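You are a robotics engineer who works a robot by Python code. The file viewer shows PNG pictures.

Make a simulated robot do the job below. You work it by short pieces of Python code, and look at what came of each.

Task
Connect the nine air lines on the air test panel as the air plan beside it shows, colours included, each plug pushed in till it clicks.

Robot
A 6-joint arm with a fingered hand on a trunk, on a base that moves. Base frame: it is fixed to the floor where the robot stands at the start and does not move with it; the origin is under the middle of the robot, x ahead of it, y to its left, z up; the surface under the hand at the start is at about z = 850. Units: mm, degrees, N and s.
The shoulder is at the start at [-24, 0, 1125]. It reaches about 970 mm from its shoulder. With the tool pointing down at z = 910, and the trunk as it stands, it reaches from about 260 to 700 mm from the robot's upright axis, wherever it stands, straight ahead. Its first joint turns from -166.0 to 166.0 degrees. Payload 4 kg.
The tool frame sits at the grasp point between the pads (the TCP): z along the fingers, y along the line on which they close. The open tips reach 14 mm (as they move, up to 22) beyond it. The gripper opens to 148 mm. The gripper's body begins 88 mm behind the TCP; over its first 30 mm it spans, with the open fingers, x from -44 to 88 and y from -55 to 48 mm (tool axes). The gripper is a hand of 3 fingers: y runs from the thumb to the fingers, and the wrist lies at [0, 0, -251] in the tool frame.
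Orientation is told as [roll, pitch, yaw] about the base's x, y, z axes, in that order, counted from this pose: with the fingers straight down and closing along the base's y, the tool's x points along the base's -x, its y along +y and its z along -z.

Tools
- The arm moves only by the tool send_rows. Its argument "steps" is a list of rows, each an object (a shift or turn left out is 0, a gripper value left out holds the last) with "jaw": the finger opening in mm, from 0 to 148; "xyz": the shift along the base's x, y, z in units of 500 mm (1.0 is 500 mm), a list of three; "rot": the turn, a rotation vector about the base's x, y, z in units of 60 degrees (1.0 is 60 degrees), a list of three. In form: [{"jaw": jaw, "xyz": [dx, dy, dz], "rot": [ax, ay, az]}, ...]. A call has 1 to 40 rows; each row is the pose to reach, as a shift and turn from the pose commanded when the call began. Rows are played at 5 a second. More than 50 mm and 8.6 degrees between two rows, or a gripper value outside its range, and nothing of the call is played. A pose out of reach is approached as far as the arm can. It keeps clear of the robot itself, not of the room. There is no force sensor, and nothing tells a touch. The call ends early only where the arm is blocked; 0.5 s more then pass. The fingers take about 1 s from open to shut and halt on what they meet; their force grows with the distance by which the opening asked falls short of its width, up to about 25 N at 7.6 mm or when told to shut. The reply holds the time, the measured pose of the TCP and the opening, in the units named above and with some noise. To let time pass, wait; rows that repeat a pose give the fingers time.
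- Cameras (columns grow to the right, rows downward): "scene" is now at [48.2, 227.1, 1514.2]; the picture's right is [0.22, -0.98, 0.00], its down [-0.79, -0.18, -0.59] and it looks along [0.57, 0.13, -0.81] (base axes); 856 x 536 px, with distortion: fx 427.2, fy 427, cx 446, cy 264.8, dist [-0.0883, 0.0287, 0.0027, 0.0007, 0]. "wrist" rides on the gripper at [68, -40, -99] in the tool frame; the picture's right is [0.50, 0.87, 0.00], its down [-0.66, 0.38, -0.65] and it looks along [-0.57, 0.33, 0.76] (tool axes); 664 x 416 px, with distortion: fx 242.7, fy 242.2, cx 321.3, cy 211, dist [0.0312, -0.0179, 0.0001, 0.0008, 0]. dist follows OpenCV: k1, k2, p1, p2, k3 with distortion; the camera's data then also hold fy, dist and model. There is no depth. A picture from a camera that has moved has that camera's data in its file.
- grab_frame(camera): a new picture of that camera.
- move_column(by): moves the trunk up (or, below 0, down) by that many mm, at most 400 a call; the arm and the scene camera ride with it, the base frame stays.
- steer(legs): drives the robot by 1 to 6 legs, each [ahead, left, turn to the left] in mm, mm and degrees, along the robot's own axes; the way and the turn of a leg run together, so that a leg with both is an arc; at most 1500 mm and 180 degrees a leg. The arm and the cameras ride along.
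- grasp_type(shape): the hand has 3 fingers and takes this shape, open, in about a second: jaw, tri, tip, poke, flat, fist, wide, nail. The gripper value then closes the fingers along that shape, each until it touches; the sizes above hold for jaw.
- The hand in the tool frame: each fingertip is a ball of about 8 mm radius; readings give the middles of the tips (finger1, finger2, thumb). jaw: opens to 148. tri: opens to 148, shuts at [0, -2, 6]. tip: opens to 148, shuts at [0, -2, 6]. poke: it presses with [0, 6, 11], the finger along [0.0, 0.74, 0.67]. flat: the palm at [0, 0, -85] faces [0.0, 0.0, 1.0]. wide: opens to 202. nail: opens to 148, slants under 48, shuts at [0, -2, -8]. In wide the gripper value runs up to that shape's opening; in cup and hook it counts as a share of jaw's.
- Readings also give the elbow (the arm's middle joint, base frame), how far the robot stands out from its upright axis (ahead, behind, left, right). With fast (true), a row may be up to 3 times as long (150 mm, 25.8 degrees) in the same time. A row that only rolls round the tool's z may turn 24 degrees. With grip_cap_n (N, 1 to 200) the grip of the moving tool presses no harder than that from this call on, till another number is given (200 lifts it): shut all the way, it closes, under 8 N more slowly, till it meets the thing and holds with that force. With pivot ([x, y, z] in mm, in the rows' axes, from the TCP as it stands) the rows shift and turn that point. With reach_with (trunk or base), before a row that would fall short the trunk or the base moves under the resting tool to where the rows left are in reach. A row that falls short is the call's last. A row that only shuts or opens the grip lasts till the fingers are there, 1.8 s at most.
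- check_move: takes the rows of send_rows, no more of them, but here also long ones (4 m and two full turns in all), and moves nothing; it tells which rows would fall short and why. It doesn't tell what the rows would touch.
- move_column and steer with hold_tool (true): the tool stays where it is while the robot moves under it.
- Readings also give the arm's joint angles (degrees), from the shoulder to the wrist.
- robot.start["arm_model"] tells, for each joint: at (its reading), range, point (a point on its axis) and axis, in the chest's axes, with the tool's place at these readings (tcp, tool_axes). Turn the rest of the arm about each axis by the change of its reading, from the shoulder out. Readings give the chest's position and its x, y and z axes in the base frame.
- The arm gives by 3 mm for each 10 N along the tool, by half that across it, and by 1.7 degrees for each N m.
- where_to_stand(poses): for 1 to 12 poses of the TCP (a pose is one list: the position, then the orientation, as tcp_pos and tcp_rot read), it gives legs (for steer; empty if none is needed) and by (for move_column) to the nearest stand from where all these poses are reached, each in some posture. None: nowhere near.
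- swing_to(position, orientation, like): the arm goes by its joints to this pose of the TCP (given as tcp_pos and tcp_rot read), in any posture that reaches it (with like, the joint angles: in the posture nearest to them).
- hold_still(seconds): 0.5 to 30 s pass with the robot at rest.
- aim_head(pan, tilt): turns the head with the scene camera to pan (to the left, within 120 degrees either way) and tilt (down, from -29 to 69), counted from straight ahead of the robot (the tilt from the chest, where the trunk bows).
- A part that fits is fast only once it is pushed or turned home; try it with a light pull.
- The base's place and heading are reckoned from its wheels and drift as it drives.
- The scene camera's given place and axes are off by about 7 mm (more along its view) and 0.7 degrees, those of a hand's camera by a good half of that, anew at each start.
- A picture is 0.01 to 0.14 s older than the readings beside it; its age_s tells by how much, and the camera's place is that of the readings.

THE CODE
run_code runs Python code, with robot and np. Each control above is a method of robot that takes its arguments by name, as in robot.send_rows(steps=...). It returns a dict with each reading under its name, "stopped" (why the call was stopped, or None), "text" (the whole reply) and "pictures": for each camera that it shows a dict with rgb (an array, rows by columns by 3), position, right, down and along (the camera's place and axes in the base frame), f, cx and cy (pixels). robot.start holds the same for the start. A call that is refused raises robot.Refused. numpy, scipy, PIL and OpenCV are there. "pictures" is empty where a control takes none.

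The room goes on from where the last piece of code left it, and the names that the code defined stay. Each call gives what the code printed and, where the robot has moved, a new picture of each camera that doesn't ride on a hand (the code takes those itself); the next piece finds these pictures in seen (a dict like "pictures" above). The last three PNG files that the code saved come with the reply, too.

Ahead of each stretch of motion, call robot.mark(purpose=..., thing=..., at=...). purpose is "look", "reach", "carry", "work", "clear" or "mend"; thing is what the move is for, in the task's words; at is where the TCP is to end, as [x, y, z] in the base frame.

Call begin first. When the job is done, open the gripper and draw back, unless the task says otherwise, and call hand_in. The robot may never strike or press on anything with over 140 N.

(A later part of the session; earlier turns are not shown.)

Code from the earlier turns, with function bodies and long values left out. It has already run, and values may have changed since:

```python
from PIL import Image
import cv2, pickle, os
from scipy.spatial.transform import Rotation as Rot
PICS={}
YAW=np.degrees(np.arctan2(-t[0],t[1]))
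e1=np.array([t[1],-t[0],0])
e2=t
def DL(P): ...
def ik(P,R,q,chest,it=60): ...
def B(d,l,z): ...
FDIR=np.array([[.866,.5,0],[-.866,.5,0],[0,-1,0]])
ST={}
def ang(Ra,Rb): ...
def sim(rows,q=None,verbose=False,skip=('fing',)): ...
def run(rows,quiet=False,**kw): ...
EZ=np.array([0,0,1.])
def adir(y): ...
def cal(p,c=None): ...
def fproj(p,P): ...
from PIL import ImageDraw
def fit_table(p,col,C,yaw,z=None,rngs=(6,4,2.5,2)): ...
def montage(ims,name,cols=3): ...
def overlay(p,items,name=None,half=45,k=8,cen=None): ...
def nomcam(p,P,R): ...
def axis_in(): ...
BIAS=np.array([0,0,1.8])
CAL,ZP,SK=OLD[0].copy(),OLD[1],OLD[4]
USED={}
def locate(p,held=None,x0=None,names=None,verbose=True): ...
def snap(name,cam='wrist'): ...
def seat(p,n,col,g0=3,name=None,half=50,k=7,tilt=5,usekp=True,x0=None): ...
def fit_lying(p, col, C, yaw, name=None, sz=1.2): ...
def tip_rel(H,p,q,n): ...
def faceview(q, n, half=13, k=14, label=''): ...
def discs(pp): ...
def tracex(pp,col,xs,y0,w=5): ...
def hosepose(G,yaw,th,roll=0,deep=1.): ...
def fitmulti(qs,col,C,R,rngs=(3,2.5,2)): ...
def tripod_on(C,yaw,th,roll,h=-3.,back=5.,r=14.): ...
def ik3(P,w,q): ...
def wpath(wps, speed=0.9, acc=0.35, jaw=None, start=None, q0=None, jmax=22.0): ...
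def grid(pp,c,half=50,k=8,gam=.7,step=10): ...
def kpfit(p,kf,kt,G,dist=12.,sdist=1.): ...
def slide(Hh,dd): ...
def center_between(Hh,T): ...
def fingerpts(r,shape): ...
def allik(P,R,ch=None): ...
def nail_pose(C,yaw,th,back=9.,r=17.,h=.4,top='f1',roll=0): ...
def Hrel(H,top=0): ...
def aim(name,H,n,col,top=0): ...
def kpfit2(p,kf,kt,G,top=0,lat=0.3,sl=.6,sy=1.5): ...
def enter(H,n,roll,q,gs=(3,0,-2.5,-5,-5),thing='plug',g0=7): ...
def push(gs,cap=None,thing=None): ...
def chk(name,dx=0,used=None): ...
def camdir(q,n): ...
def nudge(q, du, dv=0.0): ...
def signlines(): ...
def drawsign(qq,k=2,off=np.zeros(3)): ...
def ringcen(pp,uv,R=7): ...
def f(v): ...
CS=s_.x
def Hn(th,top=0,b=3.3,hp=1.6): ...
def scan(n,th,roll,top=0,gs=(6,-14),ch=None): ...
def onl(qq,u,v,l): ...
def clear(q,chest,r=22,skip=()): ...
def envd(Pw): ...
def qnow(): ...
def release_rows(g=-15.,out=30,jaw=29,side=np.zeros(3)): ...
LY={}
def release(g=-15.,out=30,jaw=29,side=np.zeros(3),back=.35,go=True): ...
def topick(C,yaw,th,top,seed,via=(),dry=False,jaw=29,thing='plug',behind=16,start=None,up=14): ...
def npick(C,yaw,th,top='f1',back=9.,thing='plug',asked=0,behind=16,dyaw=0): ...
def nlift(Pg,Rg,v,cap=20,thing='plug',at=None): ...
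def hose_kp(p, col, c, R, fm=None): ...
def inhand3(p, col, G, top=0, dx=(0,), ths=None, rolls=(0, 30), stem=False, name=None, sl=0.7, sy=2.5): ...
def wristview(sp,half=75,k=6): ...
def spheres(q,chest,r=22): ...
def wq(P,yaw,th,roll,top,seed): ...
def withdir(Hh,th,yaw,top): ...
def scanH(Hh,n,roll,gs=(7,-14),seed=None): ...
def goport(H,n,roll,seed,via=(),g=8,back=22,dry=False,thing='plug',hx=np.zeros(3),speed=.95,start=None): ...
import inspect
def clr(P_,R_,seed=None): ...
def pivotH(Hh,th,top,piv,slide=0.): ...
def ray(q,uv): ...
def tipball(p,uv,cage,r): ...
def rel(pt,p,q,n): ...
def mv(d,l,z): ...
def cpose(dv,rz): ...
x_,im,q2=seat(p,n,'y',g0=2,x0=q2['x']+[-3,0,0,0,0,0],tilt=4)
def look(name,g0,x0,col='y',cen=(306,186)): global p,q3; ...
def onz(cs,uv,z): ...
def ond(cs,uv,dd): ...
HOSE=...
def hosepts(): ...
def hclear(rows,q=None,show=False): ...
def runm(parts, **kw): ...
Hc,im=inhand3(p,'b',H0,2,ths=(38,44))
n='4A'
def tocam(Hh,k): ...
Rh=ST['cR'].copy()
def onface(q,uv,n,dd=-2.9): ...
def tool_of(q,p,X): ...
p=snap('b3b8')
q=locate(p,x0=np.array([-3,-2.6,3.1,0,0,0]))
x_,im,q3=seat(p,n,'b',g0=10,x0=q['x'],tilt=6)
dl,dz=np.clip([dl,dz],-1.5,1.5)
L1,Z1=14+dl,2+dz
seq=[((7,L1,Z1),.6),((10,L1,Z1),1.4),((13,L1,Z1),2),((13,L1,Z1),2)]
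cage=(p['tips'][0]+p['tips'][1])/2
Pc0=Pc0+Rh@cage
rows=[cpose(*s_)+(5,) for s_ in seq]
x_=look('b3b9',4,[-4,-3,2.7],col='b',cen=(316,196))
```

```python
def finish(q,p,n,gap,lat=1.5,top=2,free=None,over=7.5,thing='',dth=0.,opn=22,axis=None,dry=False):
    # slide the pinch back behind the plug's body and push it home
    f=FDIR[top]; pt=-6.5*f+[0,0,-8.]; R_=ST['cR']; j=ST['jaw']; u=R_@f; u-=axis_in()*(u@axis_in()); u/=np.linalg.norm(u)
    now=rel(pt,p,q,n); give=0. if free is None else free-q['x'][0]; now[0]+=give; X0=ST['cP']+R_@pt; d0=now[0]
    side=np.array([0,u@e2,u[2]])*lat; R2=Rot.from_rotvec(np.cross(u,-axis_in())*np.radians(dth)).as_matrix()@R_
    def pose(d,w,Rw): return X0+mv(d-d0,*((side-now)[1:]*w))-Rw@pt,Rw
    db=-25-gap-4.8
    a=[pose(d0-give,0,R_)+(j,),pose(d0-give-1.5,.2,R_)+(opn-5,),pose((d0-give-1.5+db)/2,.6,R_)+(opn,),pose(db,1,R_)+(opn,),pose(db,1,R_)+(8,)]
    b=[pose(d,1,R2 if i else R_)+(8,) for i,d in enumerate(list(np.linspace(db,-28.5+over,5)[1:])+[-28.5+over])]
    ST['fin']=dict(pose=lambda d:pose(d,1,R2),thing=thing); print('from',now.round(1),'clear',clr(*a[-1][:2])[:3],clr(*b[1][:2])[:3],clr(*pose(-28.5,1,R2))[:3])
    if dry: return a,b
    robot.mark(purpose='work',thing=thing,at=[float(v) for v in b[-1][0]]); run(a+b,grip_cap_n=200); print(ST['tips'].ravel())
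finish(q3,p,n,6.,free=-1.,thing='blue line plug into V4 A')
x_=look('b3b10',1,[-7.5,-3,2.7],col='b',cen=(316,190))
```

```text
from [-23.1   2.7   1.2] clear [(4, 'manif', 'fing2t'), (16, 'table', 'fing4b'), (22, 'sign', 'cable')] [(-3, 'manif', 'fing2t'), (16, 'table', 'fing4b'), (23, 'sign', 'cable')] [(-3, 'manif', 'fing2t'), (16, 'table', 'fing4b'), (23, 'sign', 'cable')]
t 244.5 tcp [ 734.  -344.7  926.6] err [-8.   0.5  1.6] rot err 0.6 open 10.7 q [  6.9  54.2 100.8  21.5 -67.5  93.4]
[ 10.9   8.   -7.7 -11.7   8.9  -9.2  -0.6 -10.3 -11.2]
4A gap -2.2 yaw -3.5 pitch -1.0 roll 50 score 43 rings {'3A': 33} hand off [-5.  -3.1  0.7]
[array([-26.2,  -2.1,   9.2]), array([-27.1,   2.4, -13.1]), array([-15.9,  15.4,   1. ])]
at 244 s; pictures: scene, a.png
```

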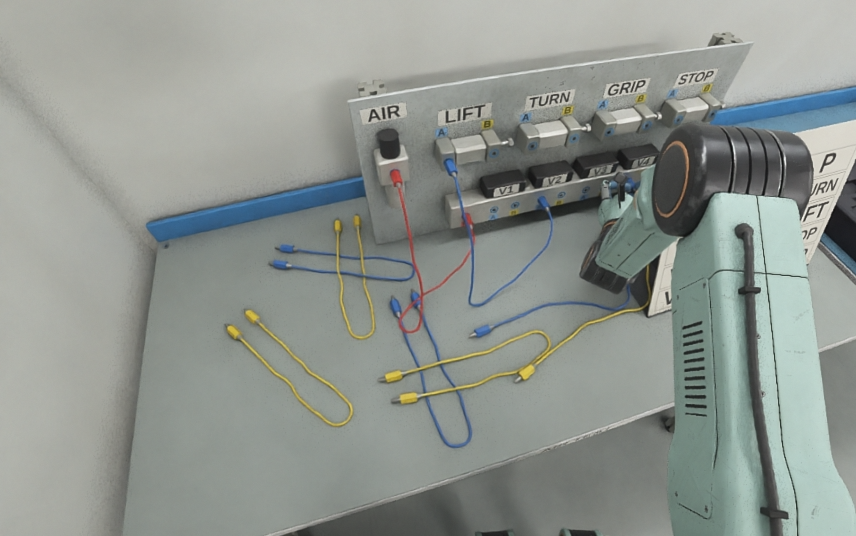

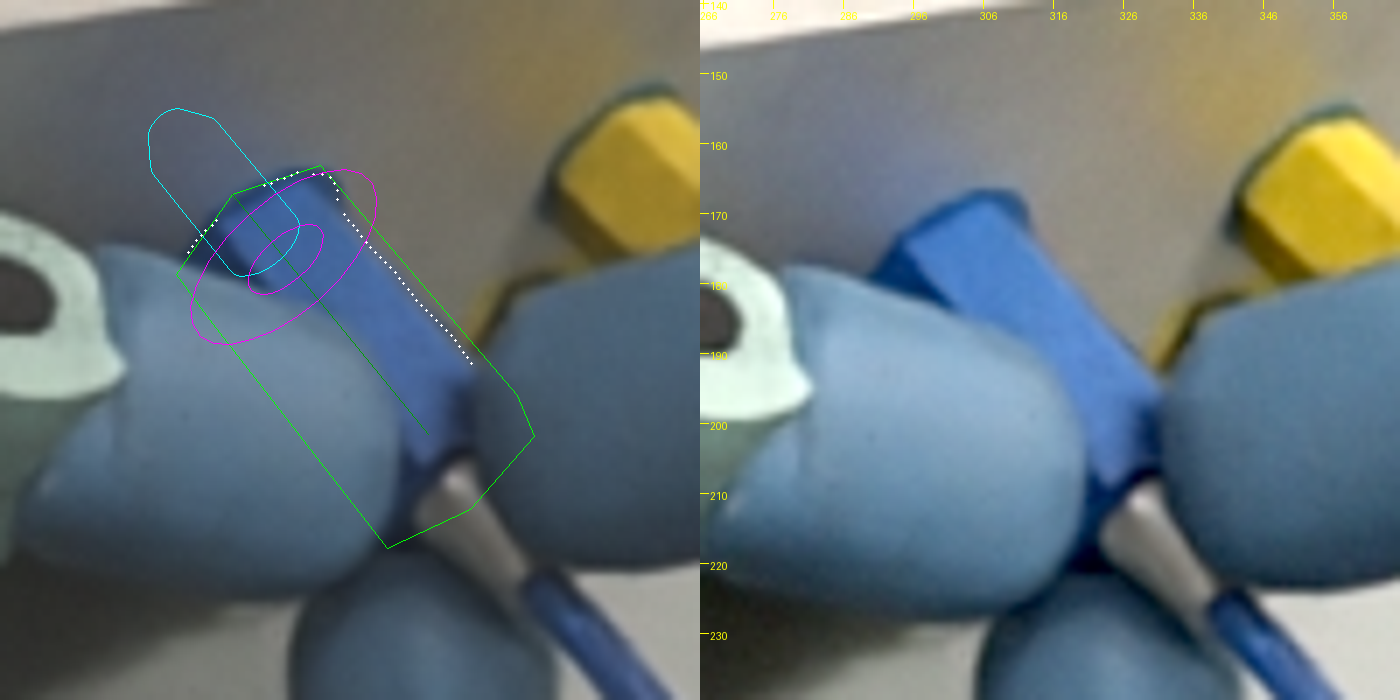

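```python
def pulltest(j=4,ds=(-26,-31,-33,-33)):
    Fn=ST['fin']; rows=[Fn['pose'](d)+(j,) for d in ds]
    robot.mark(purpose='work',thing='light pull on the '+Fn['thing'].replace(' into ',' in '),at=[float(v) for v in rows[-1][0]]); run(rows); print(ST['tips'].ravel())
pulltest()
p=snap('b3b11'); grid(p,(316,186),half=50,k=8).save('g.png')
s=snap('s211','scene'); cs=cal(s,CS); grid(s,(500,340),half=130,k=4,step=20).save('s.png')
for k,col in (('Y3a','y'),('Y3b','y'),('Y4a','y')):
    r_=fit_table(cs,col,*LY[k]); LY[k]=(r_[0],r_[1]); print(k,DL(r_[0]),r_[1]-YAW,r_[3])
r_=fit_table(cs,'b',onz(cs,(483,331),ZP),YAW+98); LY['B3a']=(r_[0],r_[1]); print('B3a',DL(r_[0]),r_[1]-YAW,r_[3])
```

```text
t 245.8 tcp [ 731.8 -343.8  926.8] err [1.9 1.3 1.8] rot err 0.11 open 9.8 q [  7.3  53.8 101.8  20.6 -68.3  94. ]
[ 11.1   5.8  -8.  -11.3   7.2  -6.8  -0.6 -10.3 -11.2]
Y3a [470.4 200.  859.9] 82.93723522092932 0.11565049261823512
Y3b [512.8 214.3 859.9] 89.64422722995405 0.21819645438201002
Y4a [455.    3.5 859.9] 109.19254641193133 0.7550677863225784
B3a [548.   46.5 859.9] 97.68596629058227 0.2757438039236427
at 246 s; pictures: scene, g.png, s.png
```

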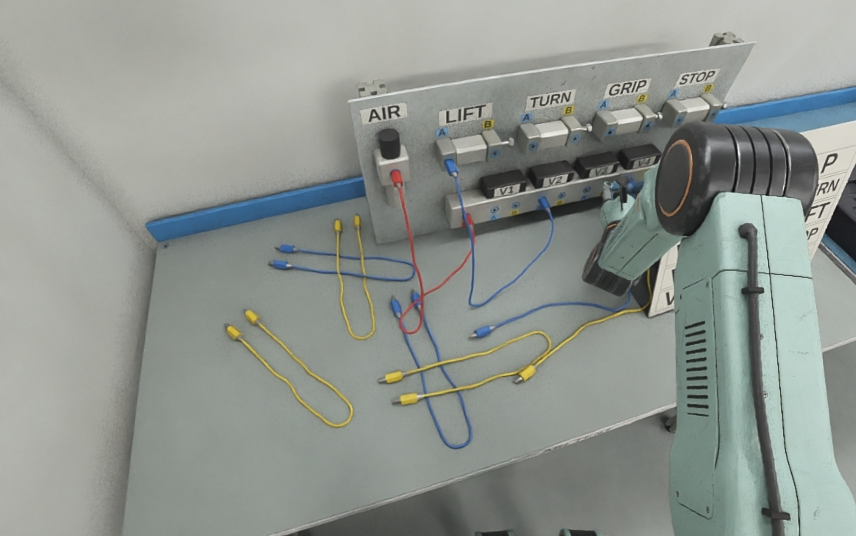

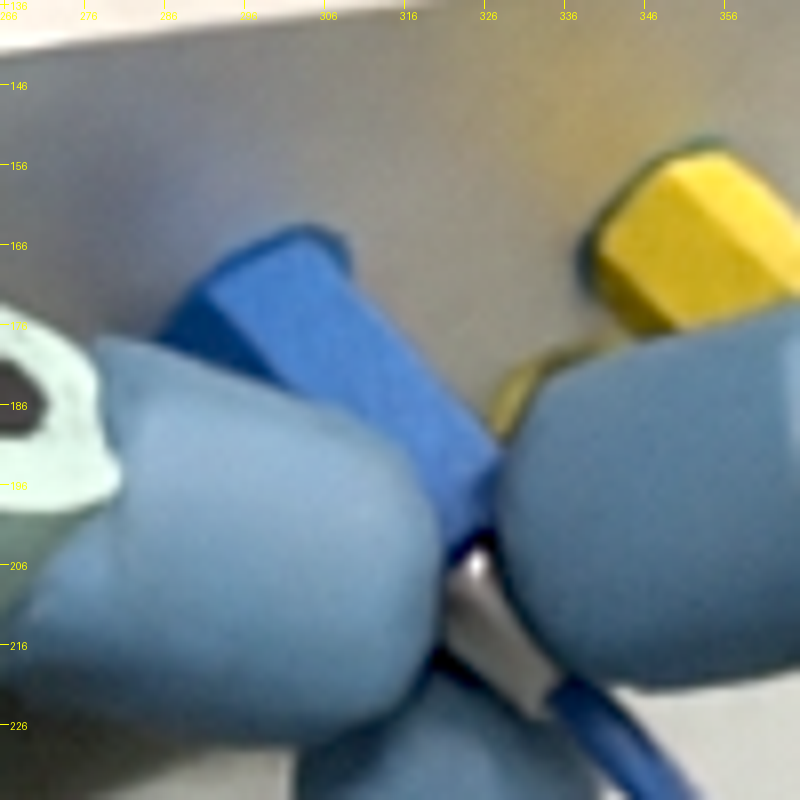

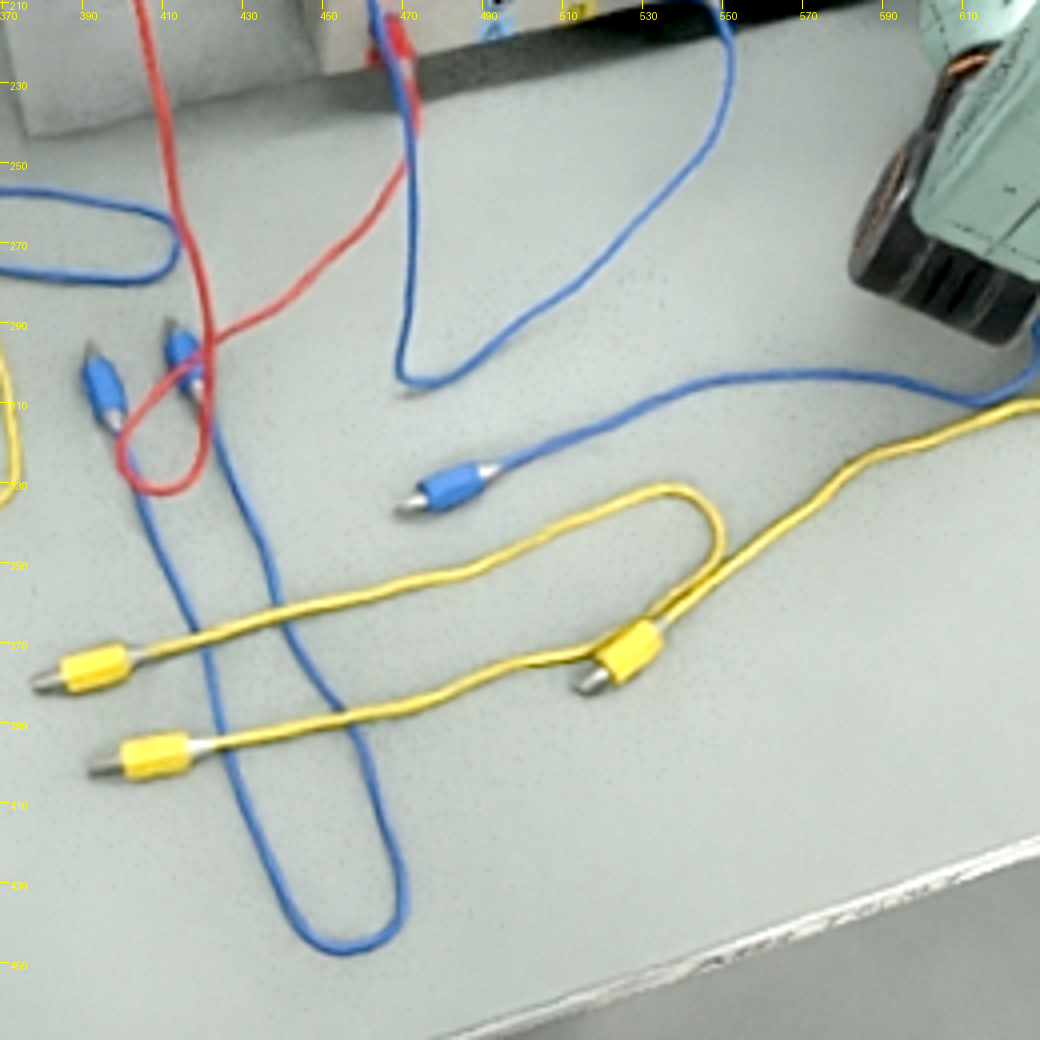

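```python
USED['4A']=1.
def ortho(cs,cen,half=70,k=5,z=855.,feet=()):
    g=np.linspace(-half,half,2*half*k); X,Y=np.meshgrid(g,-g); W=(cen[0]+Y.reshape(-1,1))*e1+(cen[1]-X.reshape(-1,1))*e2+EZ*z; uv=fproj(cs,W)
    a_=cv2.remap(cs['rgb'].astype('f4'),uv[:,0].reshape(X.shape).astype('f4'),uv[:,1].reshape(X.shape).astype('f4'),cv2.INTER_CUBIC)
    im=Image.fromarray(np.clip(a_,0,255).astype('u1')); d=ImageDraw.Draw(im); px=lambda D:((cen[1]-D[1]+half)*k,(cen[0]-D[0]+half)*k)
    for v in range(int((cen[0]-half)//20+1)*20,int(cen[0]+half),20): d.text((2,px((v,0))[1]-5),str(v),fill=(0,0,0))
    for v in range(int((cen[1]-half)//20+1)*20,int(cen[1]+half),20): d.text((px((0,v))[0]-8,2),str(v),fill=(0,0,0))
    for (P_,R_,jaw,colr) in feet:
        for f in FDIR:
            for rr,zz,rad in fingerpts((jaw+16)/2,'nail')[:5]:
                D=DL(P_+BIAS+R_@(f*rr+[0,0,zz])); h=D[2]-rad-852.5
                if h<17:
                    x,y=px(D); d.ellipse([x-rad*k,y-rad*k,x+rad*k,y+rad*k],outline=colr); d.text((x-5,y-5),'%.0f'%h,fill=colr)
    return im
ims=[]
for k_,dy,jw in (('Y3a',0,29),('Y3b',0,29)):
    C,yw=LY[k_]; ims.append(ortho(cs,(495,185),feet=[nail_pose(C,yw+dy,39,back=8,top='th')+(jw,(255,0,0))]))
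montage(ims,'a.png',2)
for r in (50,55,60,65,70): print(r,scan('3B',57,r,2))
```

```text
50 ((6, 'sign', 'cable'), [10, 43, 112, -1, -52, 127])
55 ((13, 'sign', 'cable'), [10, 44, 112, 2, -56, 121])
60 ((19, 'sign', 'cable'), [9, 45, 112, 4, -59, 116])
65 ((23, 'table', 'fing4b'), [8, 47, 112, 6, -63, 111])
70 ((21, 'table', 'fing4b'), [8, 48, 112, 8, -67, 106])
at 246 s; pictures: a.png
```

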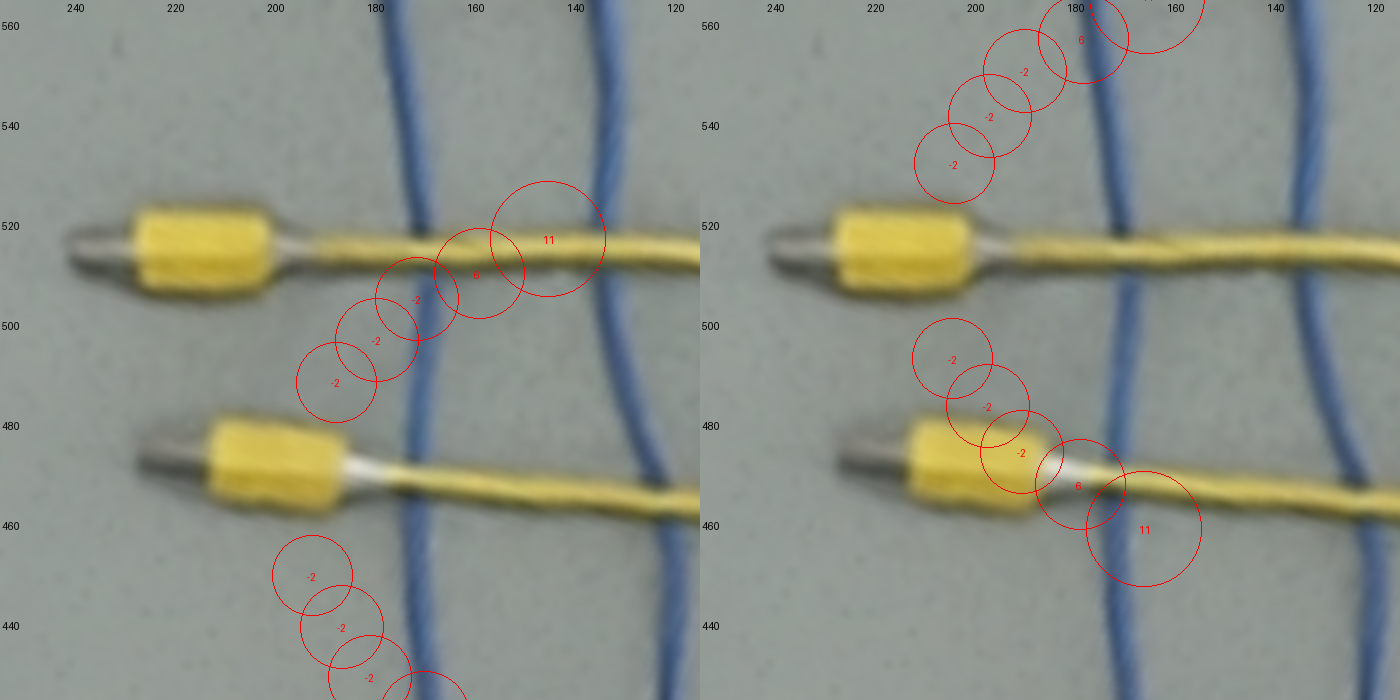

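```python
src=inspect.getsource(inhand3)
src=src.replace("mid=(T[pin[0]]+T[pin[1]])/2;","mid=(T[pin[0]]+T[pin[1]])/2; Lp=T[pin[0]]-T[pin[1]]; Lp=Lp/np.linalg.norm(Lp); L=Lp*np.sign(Lp@L);").replace("def inhand3","def inhand4")
exec(src)
for k_ in ('b3b4','b3b5'): Hx,im=inhand4(PICS[k_],'b',Hc,2,ths=(22,35)); print(tip_rel(Hx,PICS[k_],locate(PICS[k_],held=Hx,verbose=False),'4A'))
HOSE['LA']=[(722,44,1068),(700,43,1045),(672,40,1000),(655,38,955),(630,42,895),(600,52,860),(585,40,855)]
C,yw=LY['Y3a']; th=39
Pg,Rg=nail_pose(C,yw+9,th,back=7,top='th'); Pa=Pg+[0,0,17]; qa=ik(Pa,Rg,[-15,25,136,57,41,15],ST['ch'])[0]; print(DL(Pg),qa)
P0=ST['cP']; R0_=ST['cR']
rel_rows=[(P0+mv(-2,1,0),R0_,15),(P0+mv(-8,9,0),R0_,20)]
st=(rel_rows[-1][0],R0_)
vv=[(B(705,-290,948),[0,0,0,32,-64,90]),(B(668,-205,985),[0,0,0,46,-44,91]),(B(555,-80,990),[0,0,0,40,-6,92]),(B(478,70,965),None),(Pa+[0,0,32]-adir(yw)*18,qa+[0,0,0,-1,-3,4]),(Pa,qa)]
rows=rel_rows+wpath(vv,jaw=27,start=st,speed=.97,acc=.4); rows[-1]=(Pa,Rg,27)
sim(rows,verbose=False,skip=('fing0','fing1','fing2')); hclear(rows)
```

```text
fit c [ 1.   1.2 -1.8] yaw 6.5 th 25.6 tip [25.   4.2  9.7] tips [ -6.2 -12.9   2.7  -6.5  12.4   3.1   2.2  -2.7  12.5] score [39, 38, 36, 34]
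(array([-14. ,  10.8,   0.5]), array([ 21.4,  -3.3, -27.1]))
fit c [ 1.2  1.2 -2.8] yaw 7.1 th 22.5 tip [25.7  4.6  7.3] tips [ -6.  -12.9   2.   -6.   12.4   2.5   3.1  -2.8  11.4] score [41, 41, 39, 39]
(array([-2.5,  1.5, -2.5]), array([ 22.1,  -0.8, -51.6]))
[470.2 204.8 857.4] [-19.8  30.3 130.7  75.2  37.9  19.4]
rows 21 end q [-19.8  30.3 130.7  75.2  37.9  19.4] max dq 9 max err 0.0 clear (7, 'manif', 'fing3t', 0)
hoses {'LA': (118, 'fing4a', 20), 'AIR': (67, 'fing4a', 20), '2A': (63, 'fing5t', 3)}
at 246 s; pictures: none, as the robot has not moved
```

```python
def leave(rows,k,thing0,thing1,at):
    robot.mark(purpose='clear',thing=thing0,at=[float(v) for v in rows[k-1][0]]); run(rows[:k],quiet=True)
    robot.mark(purpose='reach',thing=thing1,at=[float(v) for v in at]); run(rows[k:]+[rows[-1]])
leave(rows,2,'blue line plug at V4 A','yellow line plug',Pg)
p=snap('y3a1'); r_=fit_lying(p,'y',C,yw,'a.png',sz=.6); Image.fromarray(p['rgb']).resize((1328,832),Image.BICUBIC).save('w.png')
```

```text
t 251.1 tcp [468.8 206.2 877.5] err [-1.4  1.4  3.1] rot err 0.22 open 26.3 q [-20.   29.8 131.1  75.6  37.7  19.2]
plug [473.4 195.5 860.3] yaw 83.7 edges 73 13 True rms 0.21
at 251 s; pictures: scene, a.png, w.png
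```

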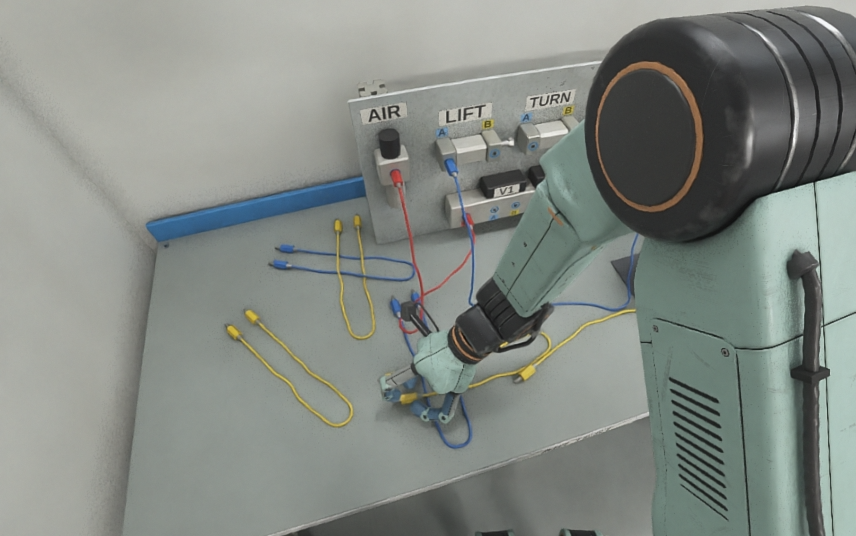

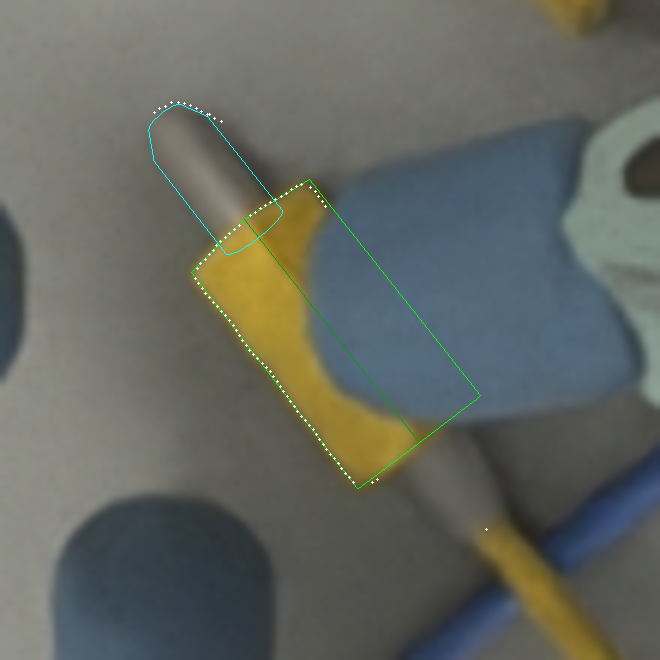

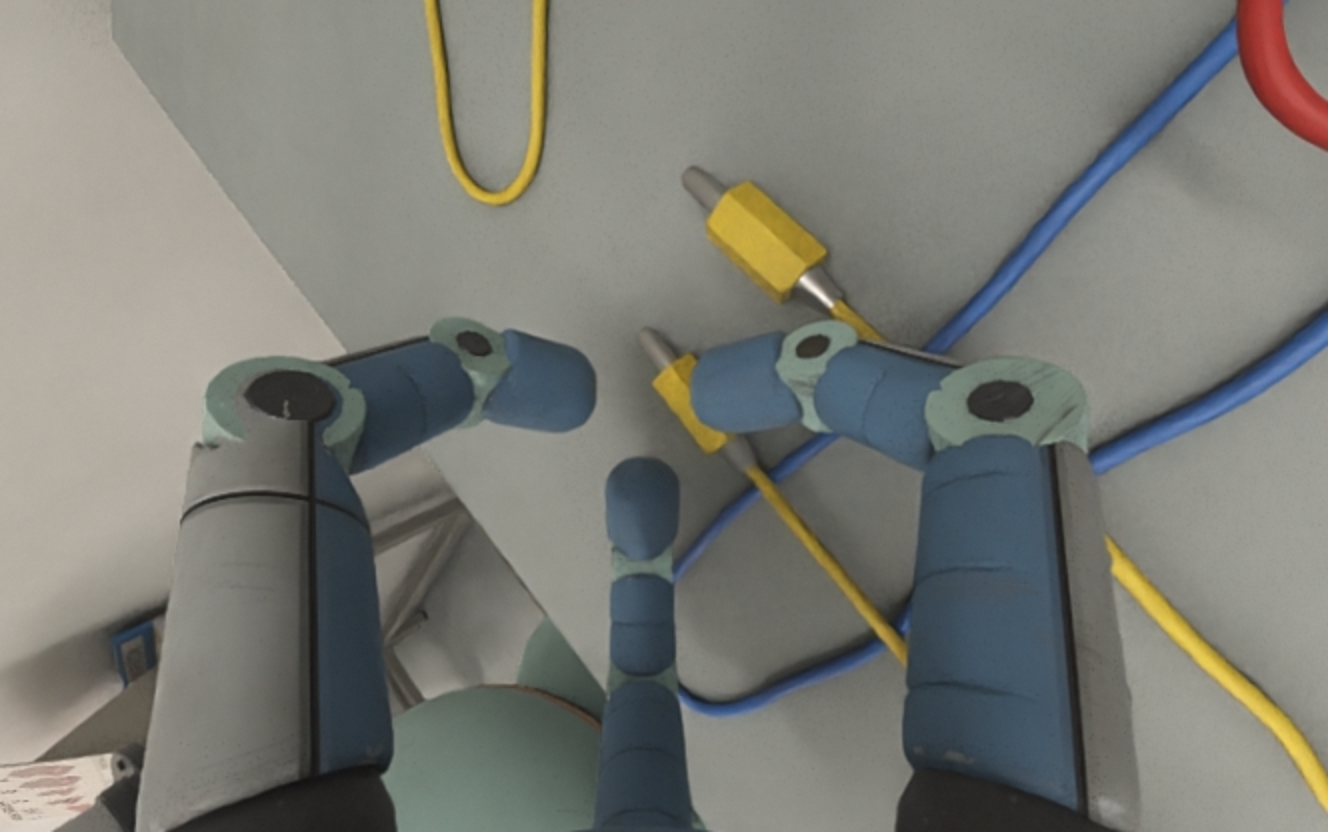

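```python
C,yw=B(472.9,195.9,ZP),r_[1]
Pg,Rg,H0=npick(C,yw,39,'th',back=7.8,thing='yellow line plug',asked=0,behind=2,dyaw=8.3)
p=snap('y3a2'); Hc,im=inhand4(p,'y',H0,2,ths=(38,46),sy=5)
montage([im,grid(p,(322,190),half=50,k=7)],'a.png',2)
```

```text
t 252.9 tcp [471.5 200.1 860. ] err [-1.3  0.2  4.2] rot err 0.47 open 9.1 q [-19.1  32.6 130.3  77.5  37.3  15.8]
closed [ 13.3   4.9  -6.7 -13.7   6.4  -6.5  -0.2  -9.8  -9.5]
fit c [-0.4 -0.6 -1.6] yaw -5.0 th 38.8 tip [20.3 -2.9 15.1] tips [ -5.6 -13.1   2.   -9.   13.6  -0.9   2.9   1.9  12.4] score [56, 55, 55, 52]
at 253 s; pictures: scene, a.png
```

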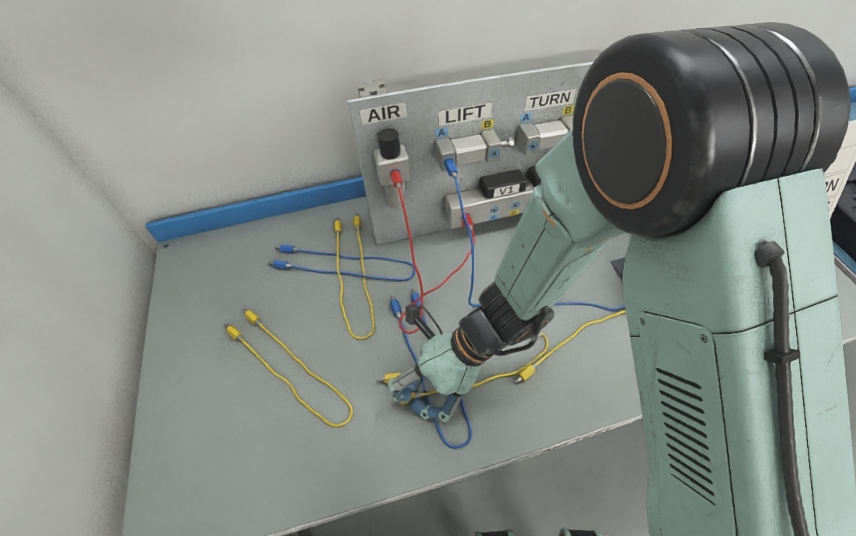

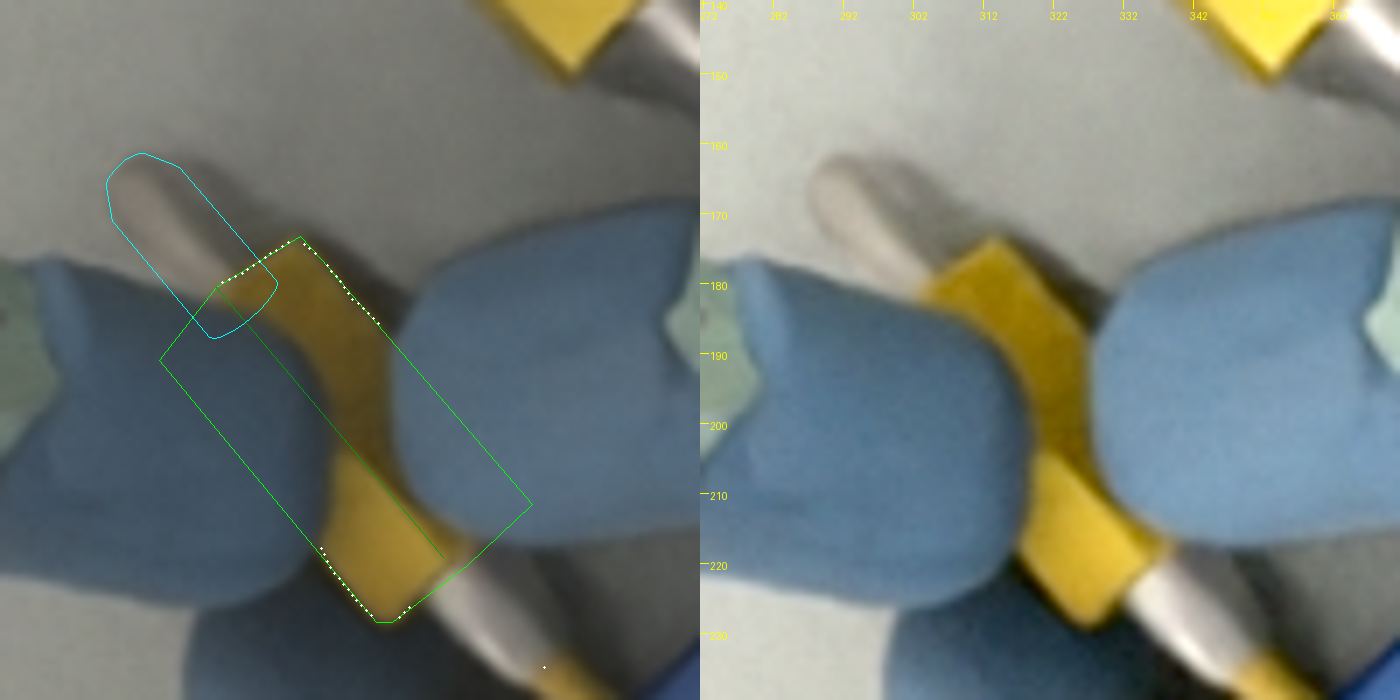

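```python
n='3B'; ro=64; mid=(p['tips'][0]+p['tips'][1])/2
Hq=withdir(pivotH(Hc,55,2,mid),55,0,2); print(scanH(Hq,n,ro,gs=(13,7,-14)))
q0=qnow(); P0=ST['cP']; st=(P0+[0,0,4],ST['cR'])
via=[(P0+B(0,-3,18),q0),(B(475,160,925),None),(B(490,50,975),None),(B(560,-85,995),[0,0,0,36,-8,105]),(B(650,-200,985),[0,0,0,22,-42,110])]
rows=goport(Hq,n,ro,[8,47,112,6,-63,111],via=via,back=18,g=11,dry=1,start=st); hclear([(a,b,12) for a,b,_ in rows])
rows=[(st[0],st[1],0)]+rows
robot.mark(purpose='carry',thing='yellow line plug to V3 B',at=[float(v) for v in rows[-1][0]]); run(rows+[rows[-1]],grip_cap_n=18); print(ST['tips'].ravel())
p=snap('y3a3'); H2,im=inhand4(p,'y',Hc,2,ths=(25,40,55,65))
q=locate(p,held=H2); print(tip_rel(H2,p,q,n))
montage([im,grid(p,(312,186),half=50,k=7)],'a.png',2); Image.fromarray(p['rgb']).resize((1328,832),Image.BICUBIC).save('w.png')
```

```text
[[(21, 'table', 'fing4b'), (28, 'sign', 'wrist6')], [(21, 'table', 'fing4b'), (28, 'sign', 'wrist6')], [(21, 'table', 'fing4b'), (31, 'sign', 'cable')]]
rows 19 end q [  7.5  46.4 112.7   8.9 -62.1 110.6] max dq 11 max err 0.1 clear (17, 'table', 'fing2b', 0)
hoses {'LA': (115, 'fing5a', 0), 'AIR': (73, 'fing4a', 0), '2A': (69, 'fing5t', 18)}
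t 257.7 tcp [ 714.9 -290.5  926.9] err [-1.2 -0.8  2.1] rot err 0.27 open 0.6 q [  7.7  46.2 112.9   8.7 -62.1 111. ]
[ 11.8  -2.5  -7.9 -11.7   1.8  -8.6  -0.5   2.7 -17.4]
fit c [-0.8 -0.1 -2.9] yaw 5.6 th 61.3 tip [12.   2.5 20.4] tips [ -3.9 -12.1   3.2  -4.3  11.7   4.  -13.5   1.    5.5] score [19, 16, 3, 3]
hand off [-0.6 -3.2  2.1  0.2 -0.  -0.1] sd [0.2 0.1 0.2] {'2B': 48, '3A': 48, '3B': 48} score 140
(array([-13.2,  -1.1,  -2.9]), array([ -3.9,  -7.7, -54.1]))
at 258 s; pictures: scene, a.png, w.png
```

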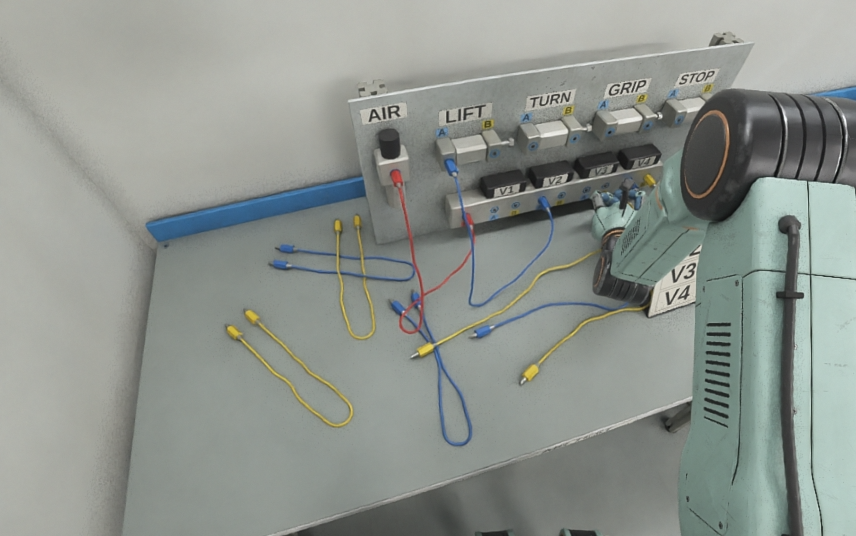

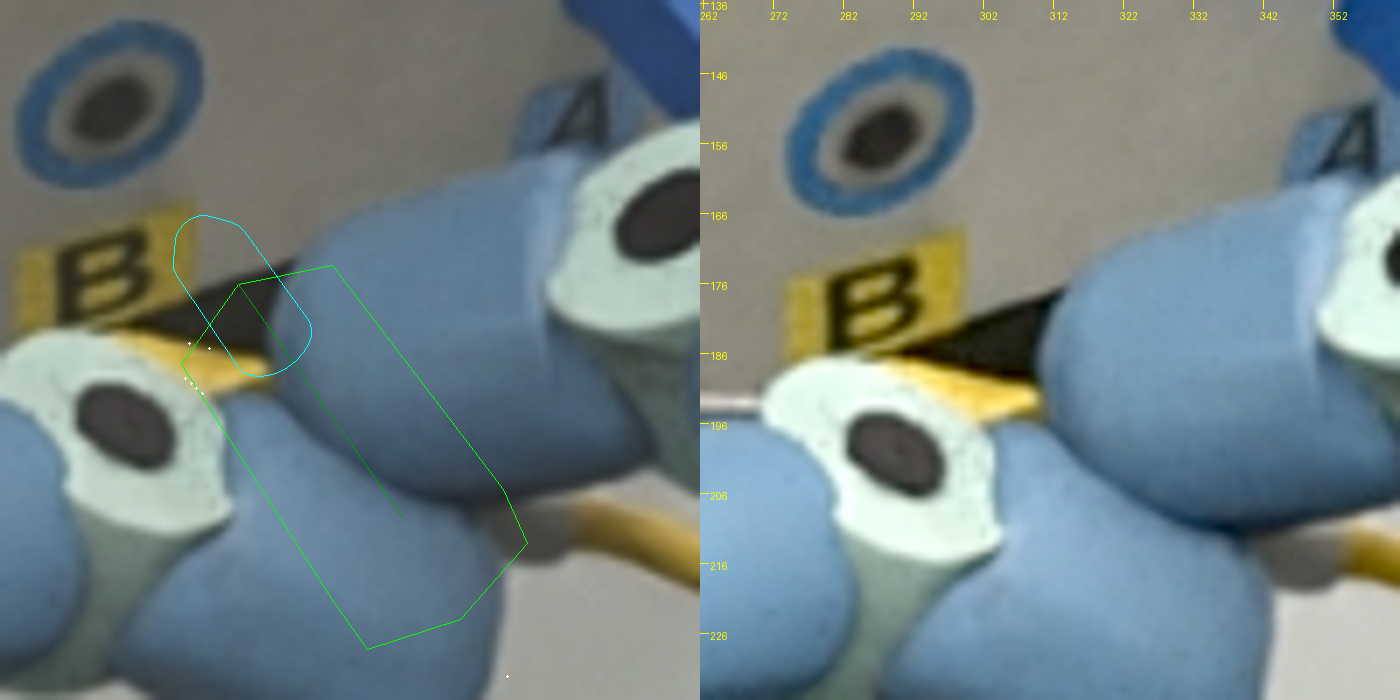

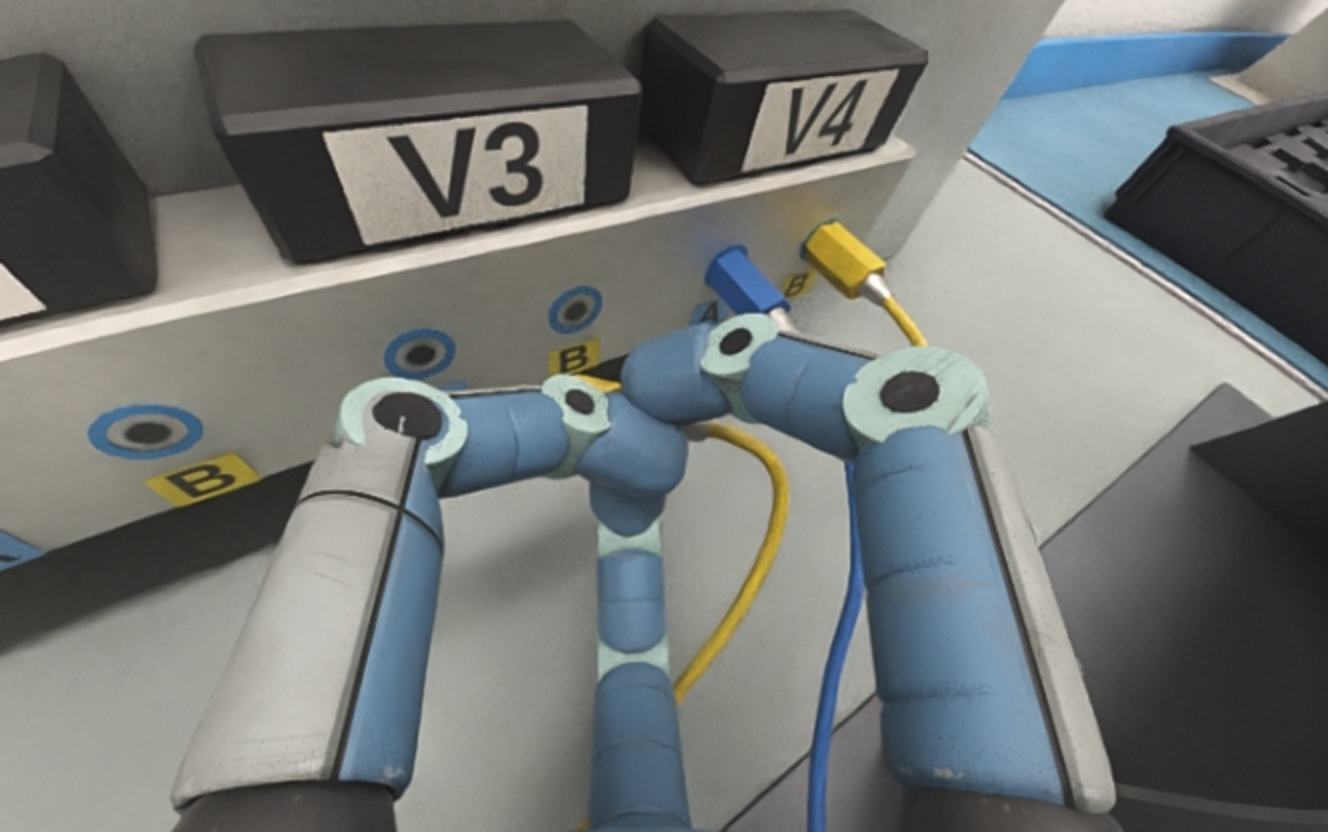

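```python
grid(p,(305,200),half=65,k=8).save('g.png')
qq=nomcam(p,np.zeros(3),np.eye(3))
d=ray(qq,np.array((353.5,210.5)))
for x0 in (-2,0,2,4): print(x0,qq['position']+d*(x0-qq['position'][0])/d[0])
G0=Hn(0,2,b=5,hp=4)
Hx,im=inhand4(p,'y',G0,2,ths=(-15,-5,5,15),sy=4,sl=1.); overlay(qq,[(Hx[0],Hx[1])],'a.png',half=65,k=6,cen=np.array([305,200]))
```

```text
-2 [-2.  23.7  7.3]
0 [ 0.  21.9  4.2]
2 [ 2.  20.1  1.2]
4 [ 4.  18.3 -1.9]
fit c [ 2.1  0.5 -5.9] yaw 7.2 th -10.6 tip [ 28.1   3.8 -10.7] tips [ -0.8 -12.2   2.2  -1.9  11.6   3.1  -2.6   0.6  12.2] score [29, 27, 18, 16]
at 258 s; pictures: g.png, a.png
```

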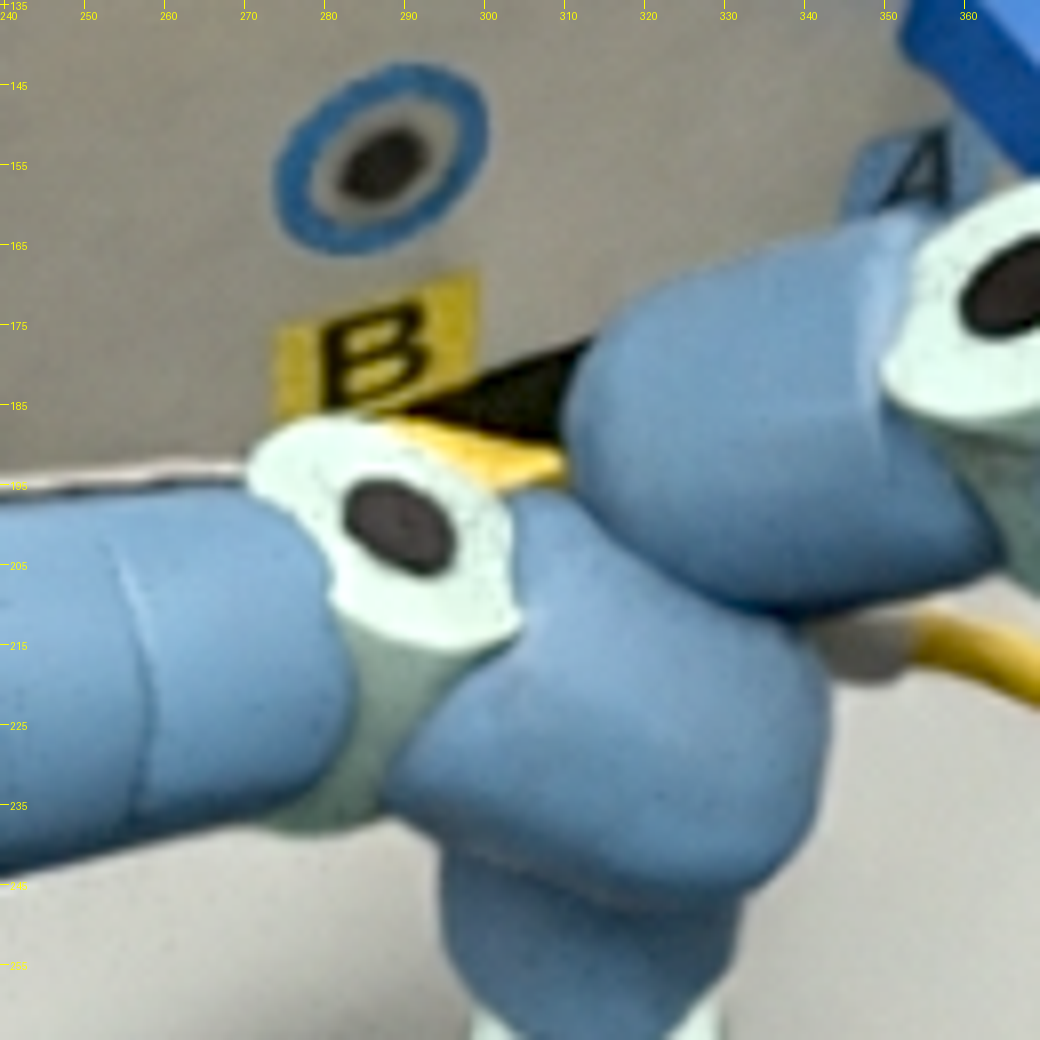

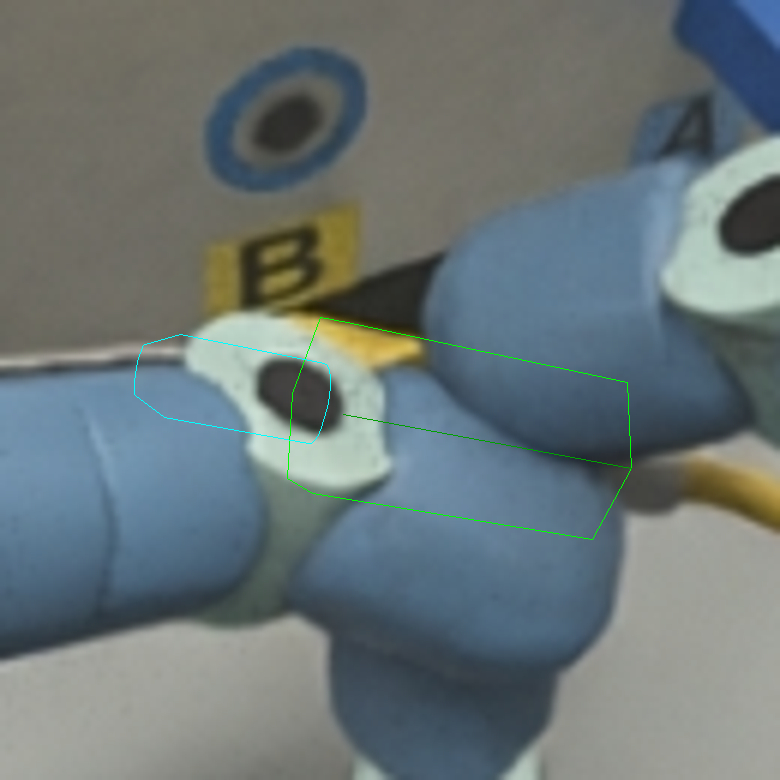

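```python
s=snap('s212','scene'); cs=cal(s,CS)
for uv in ((440,343),(470,327),(515,300),(540,274),(570,265),(597,253)): print(uv,DL(onz(cs,uv,855)).round())
for hd in (-45,-55,-65):
    C=B(690,-275,ZP); Pg,Rg=nail_pose(C,YAW+hd,40,back=2,top='th'); qg,e=ik(Pg,Rg,ST['q'],ST['ch']); print(hd,DL(Pg),qg,round(e,1),round(ang(Rg,ST['cR'])),clear(qg,ST['ch'],r=21,skip=('fing0','fing1','fing2'))[:4]); hclear([(Pg,Rg,27)],qg)
Image.fromarray(p['rgb']).resize((1328,832),Image.BICUBIC).save('w.png')
USED['3B']=0; USED.pop('3B')
for uv in ((425,330),(410,400),(427,260)): print('4A hose',DL(onz(q,uv,856)).round())
for uv in ((340,345),(365,310),(295,410)): print('Y3 hose',DL(onz(q,uv,856)).round())
print('plate corner',DL(onz(q,(613,192),856)).round(),DL(onz(q,(362,412),856)).round())
```

```text
(440, 343) [550. 123. 855.]
(470, 327) [564.  64. 855.]
(515, 300) [592. -34. 855.]
(540, 274) [ 632. -103.  855.]
(570, 265) [ 634. -169.  855.]
(597, 253) [ 645. -236.  855.]
-45 [ 697.  -282.   857.6] [  5.4  42.8 101.2  57.1 -16.5 142.2] 0.0 82 [(4, 'table', 'fing3a'), (6, 'sign', 'fing4a'), (31, 'strut', 'fing4a'), (32, 'manif', 'fing4t')]
hoses {'LA': (181, 'wrist', 0), 'AIR': (271, 'wrist', 0), '2A': (53, 'fing5b', 0)}
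-55 [ 695.6 -283.1  857.6] [  2.9  43.9  98.3  79.7 -21.8 129.7] 0.0 89 [(4, 'table', 'fing3a'), (6, 'sign', 'fing4a'), (35, 'manif', 'fing4t'), (35, 'plugs', 'fing4t')]
hoses {'LA': (166, 'fore', 0), 'AIR': (253, 'fore', 0), '2A': (49, 'hand-110', 0)}
-65 [ 694.2 -283.9  857.6] [  0.8  45.5  94.2  95.8 -28.3 123.2] 0.0 95 [(4, 'table', 'fing3a'), (6, 'sign', 'fing4a'), (32, 'manif', 'fing4b'), (34, 'plugs', 'fing4t')]
hoses {'LA': (145, 'wrist', 0), 'AIR': (235, 'fore', 0), '2A': (42, 'hand-110', 0)}
4A hose [ 631. -338.  856.]
4A hose [ 609. -302.  856.]
4A hose [ 668. -378.  856.]
Y3 hose [ 653. -282.  856.]
Y3 hose [ 662. -309.  856.]
Y3 hose [ 640. -243.  856.]
plate corner [ 622. -648.  856.] [ 620. -275.  856.]
at 258 s; pictures: w.png
```

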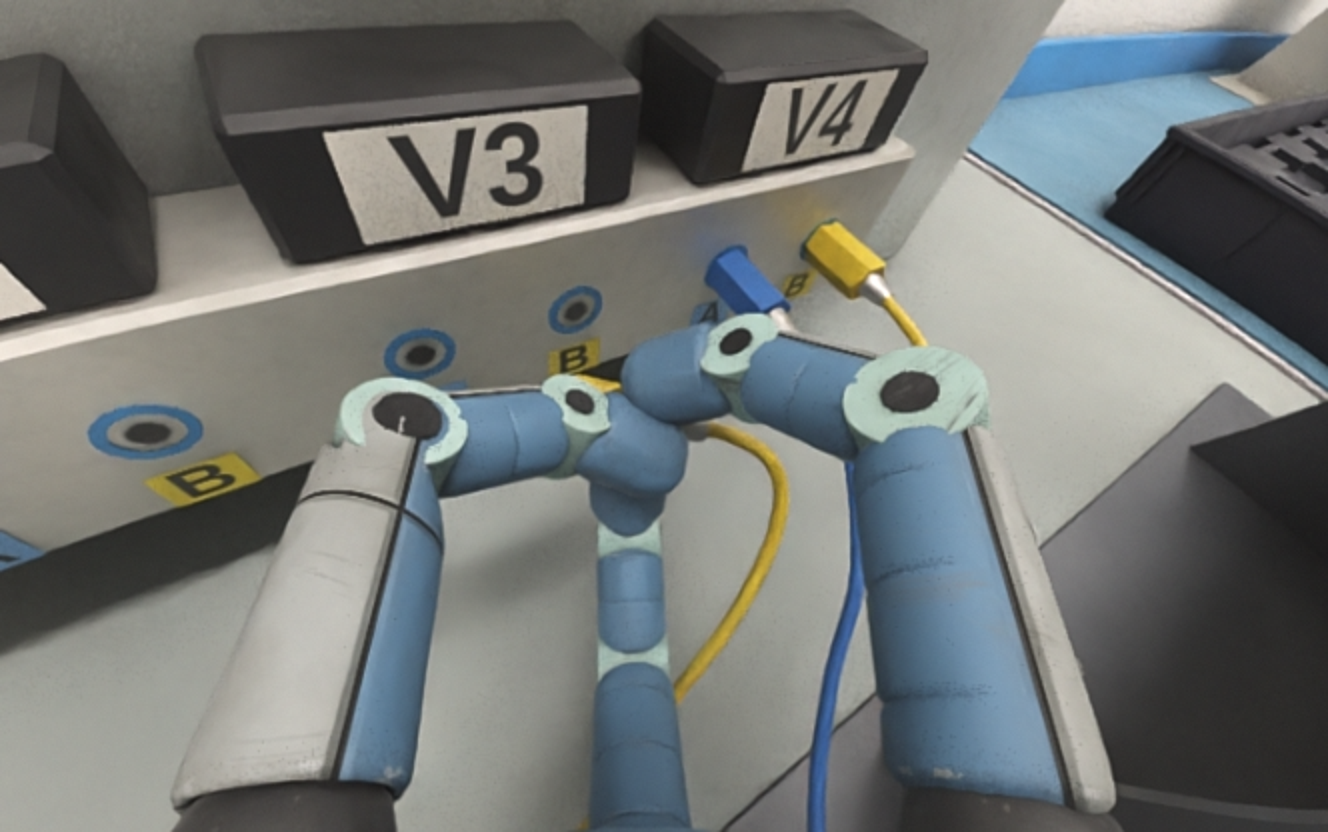

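```python
robot.mark(purpose='mend',thing='yellow line plug',at=[float(v) for v in ST['cP']])
run([(ST['cP'],ST['cR'],4),(ST['cP'],ST['cR'],8),(ST['cP'],ST['cR'],8)],grip_cap_n=18); print(ST['tips'].ravel())
p=snap('y3a4'); grid(p,(305,200),half=65,k=7).save('g.png')
```

```text
t 259.4 tcp [ 714.9 -290.5  926.9] err [-1.2 -0.8  2.1] rot err 0.22 open 11.3 q [  7.7  46.2 112.9   8.7 -62.1 111. ]
[ 12.5  10.3  -7.1 -13.    7.   -7.6  -0.2 -11.4  -8. ]
at 259 s; pictures: scene, g.png
```

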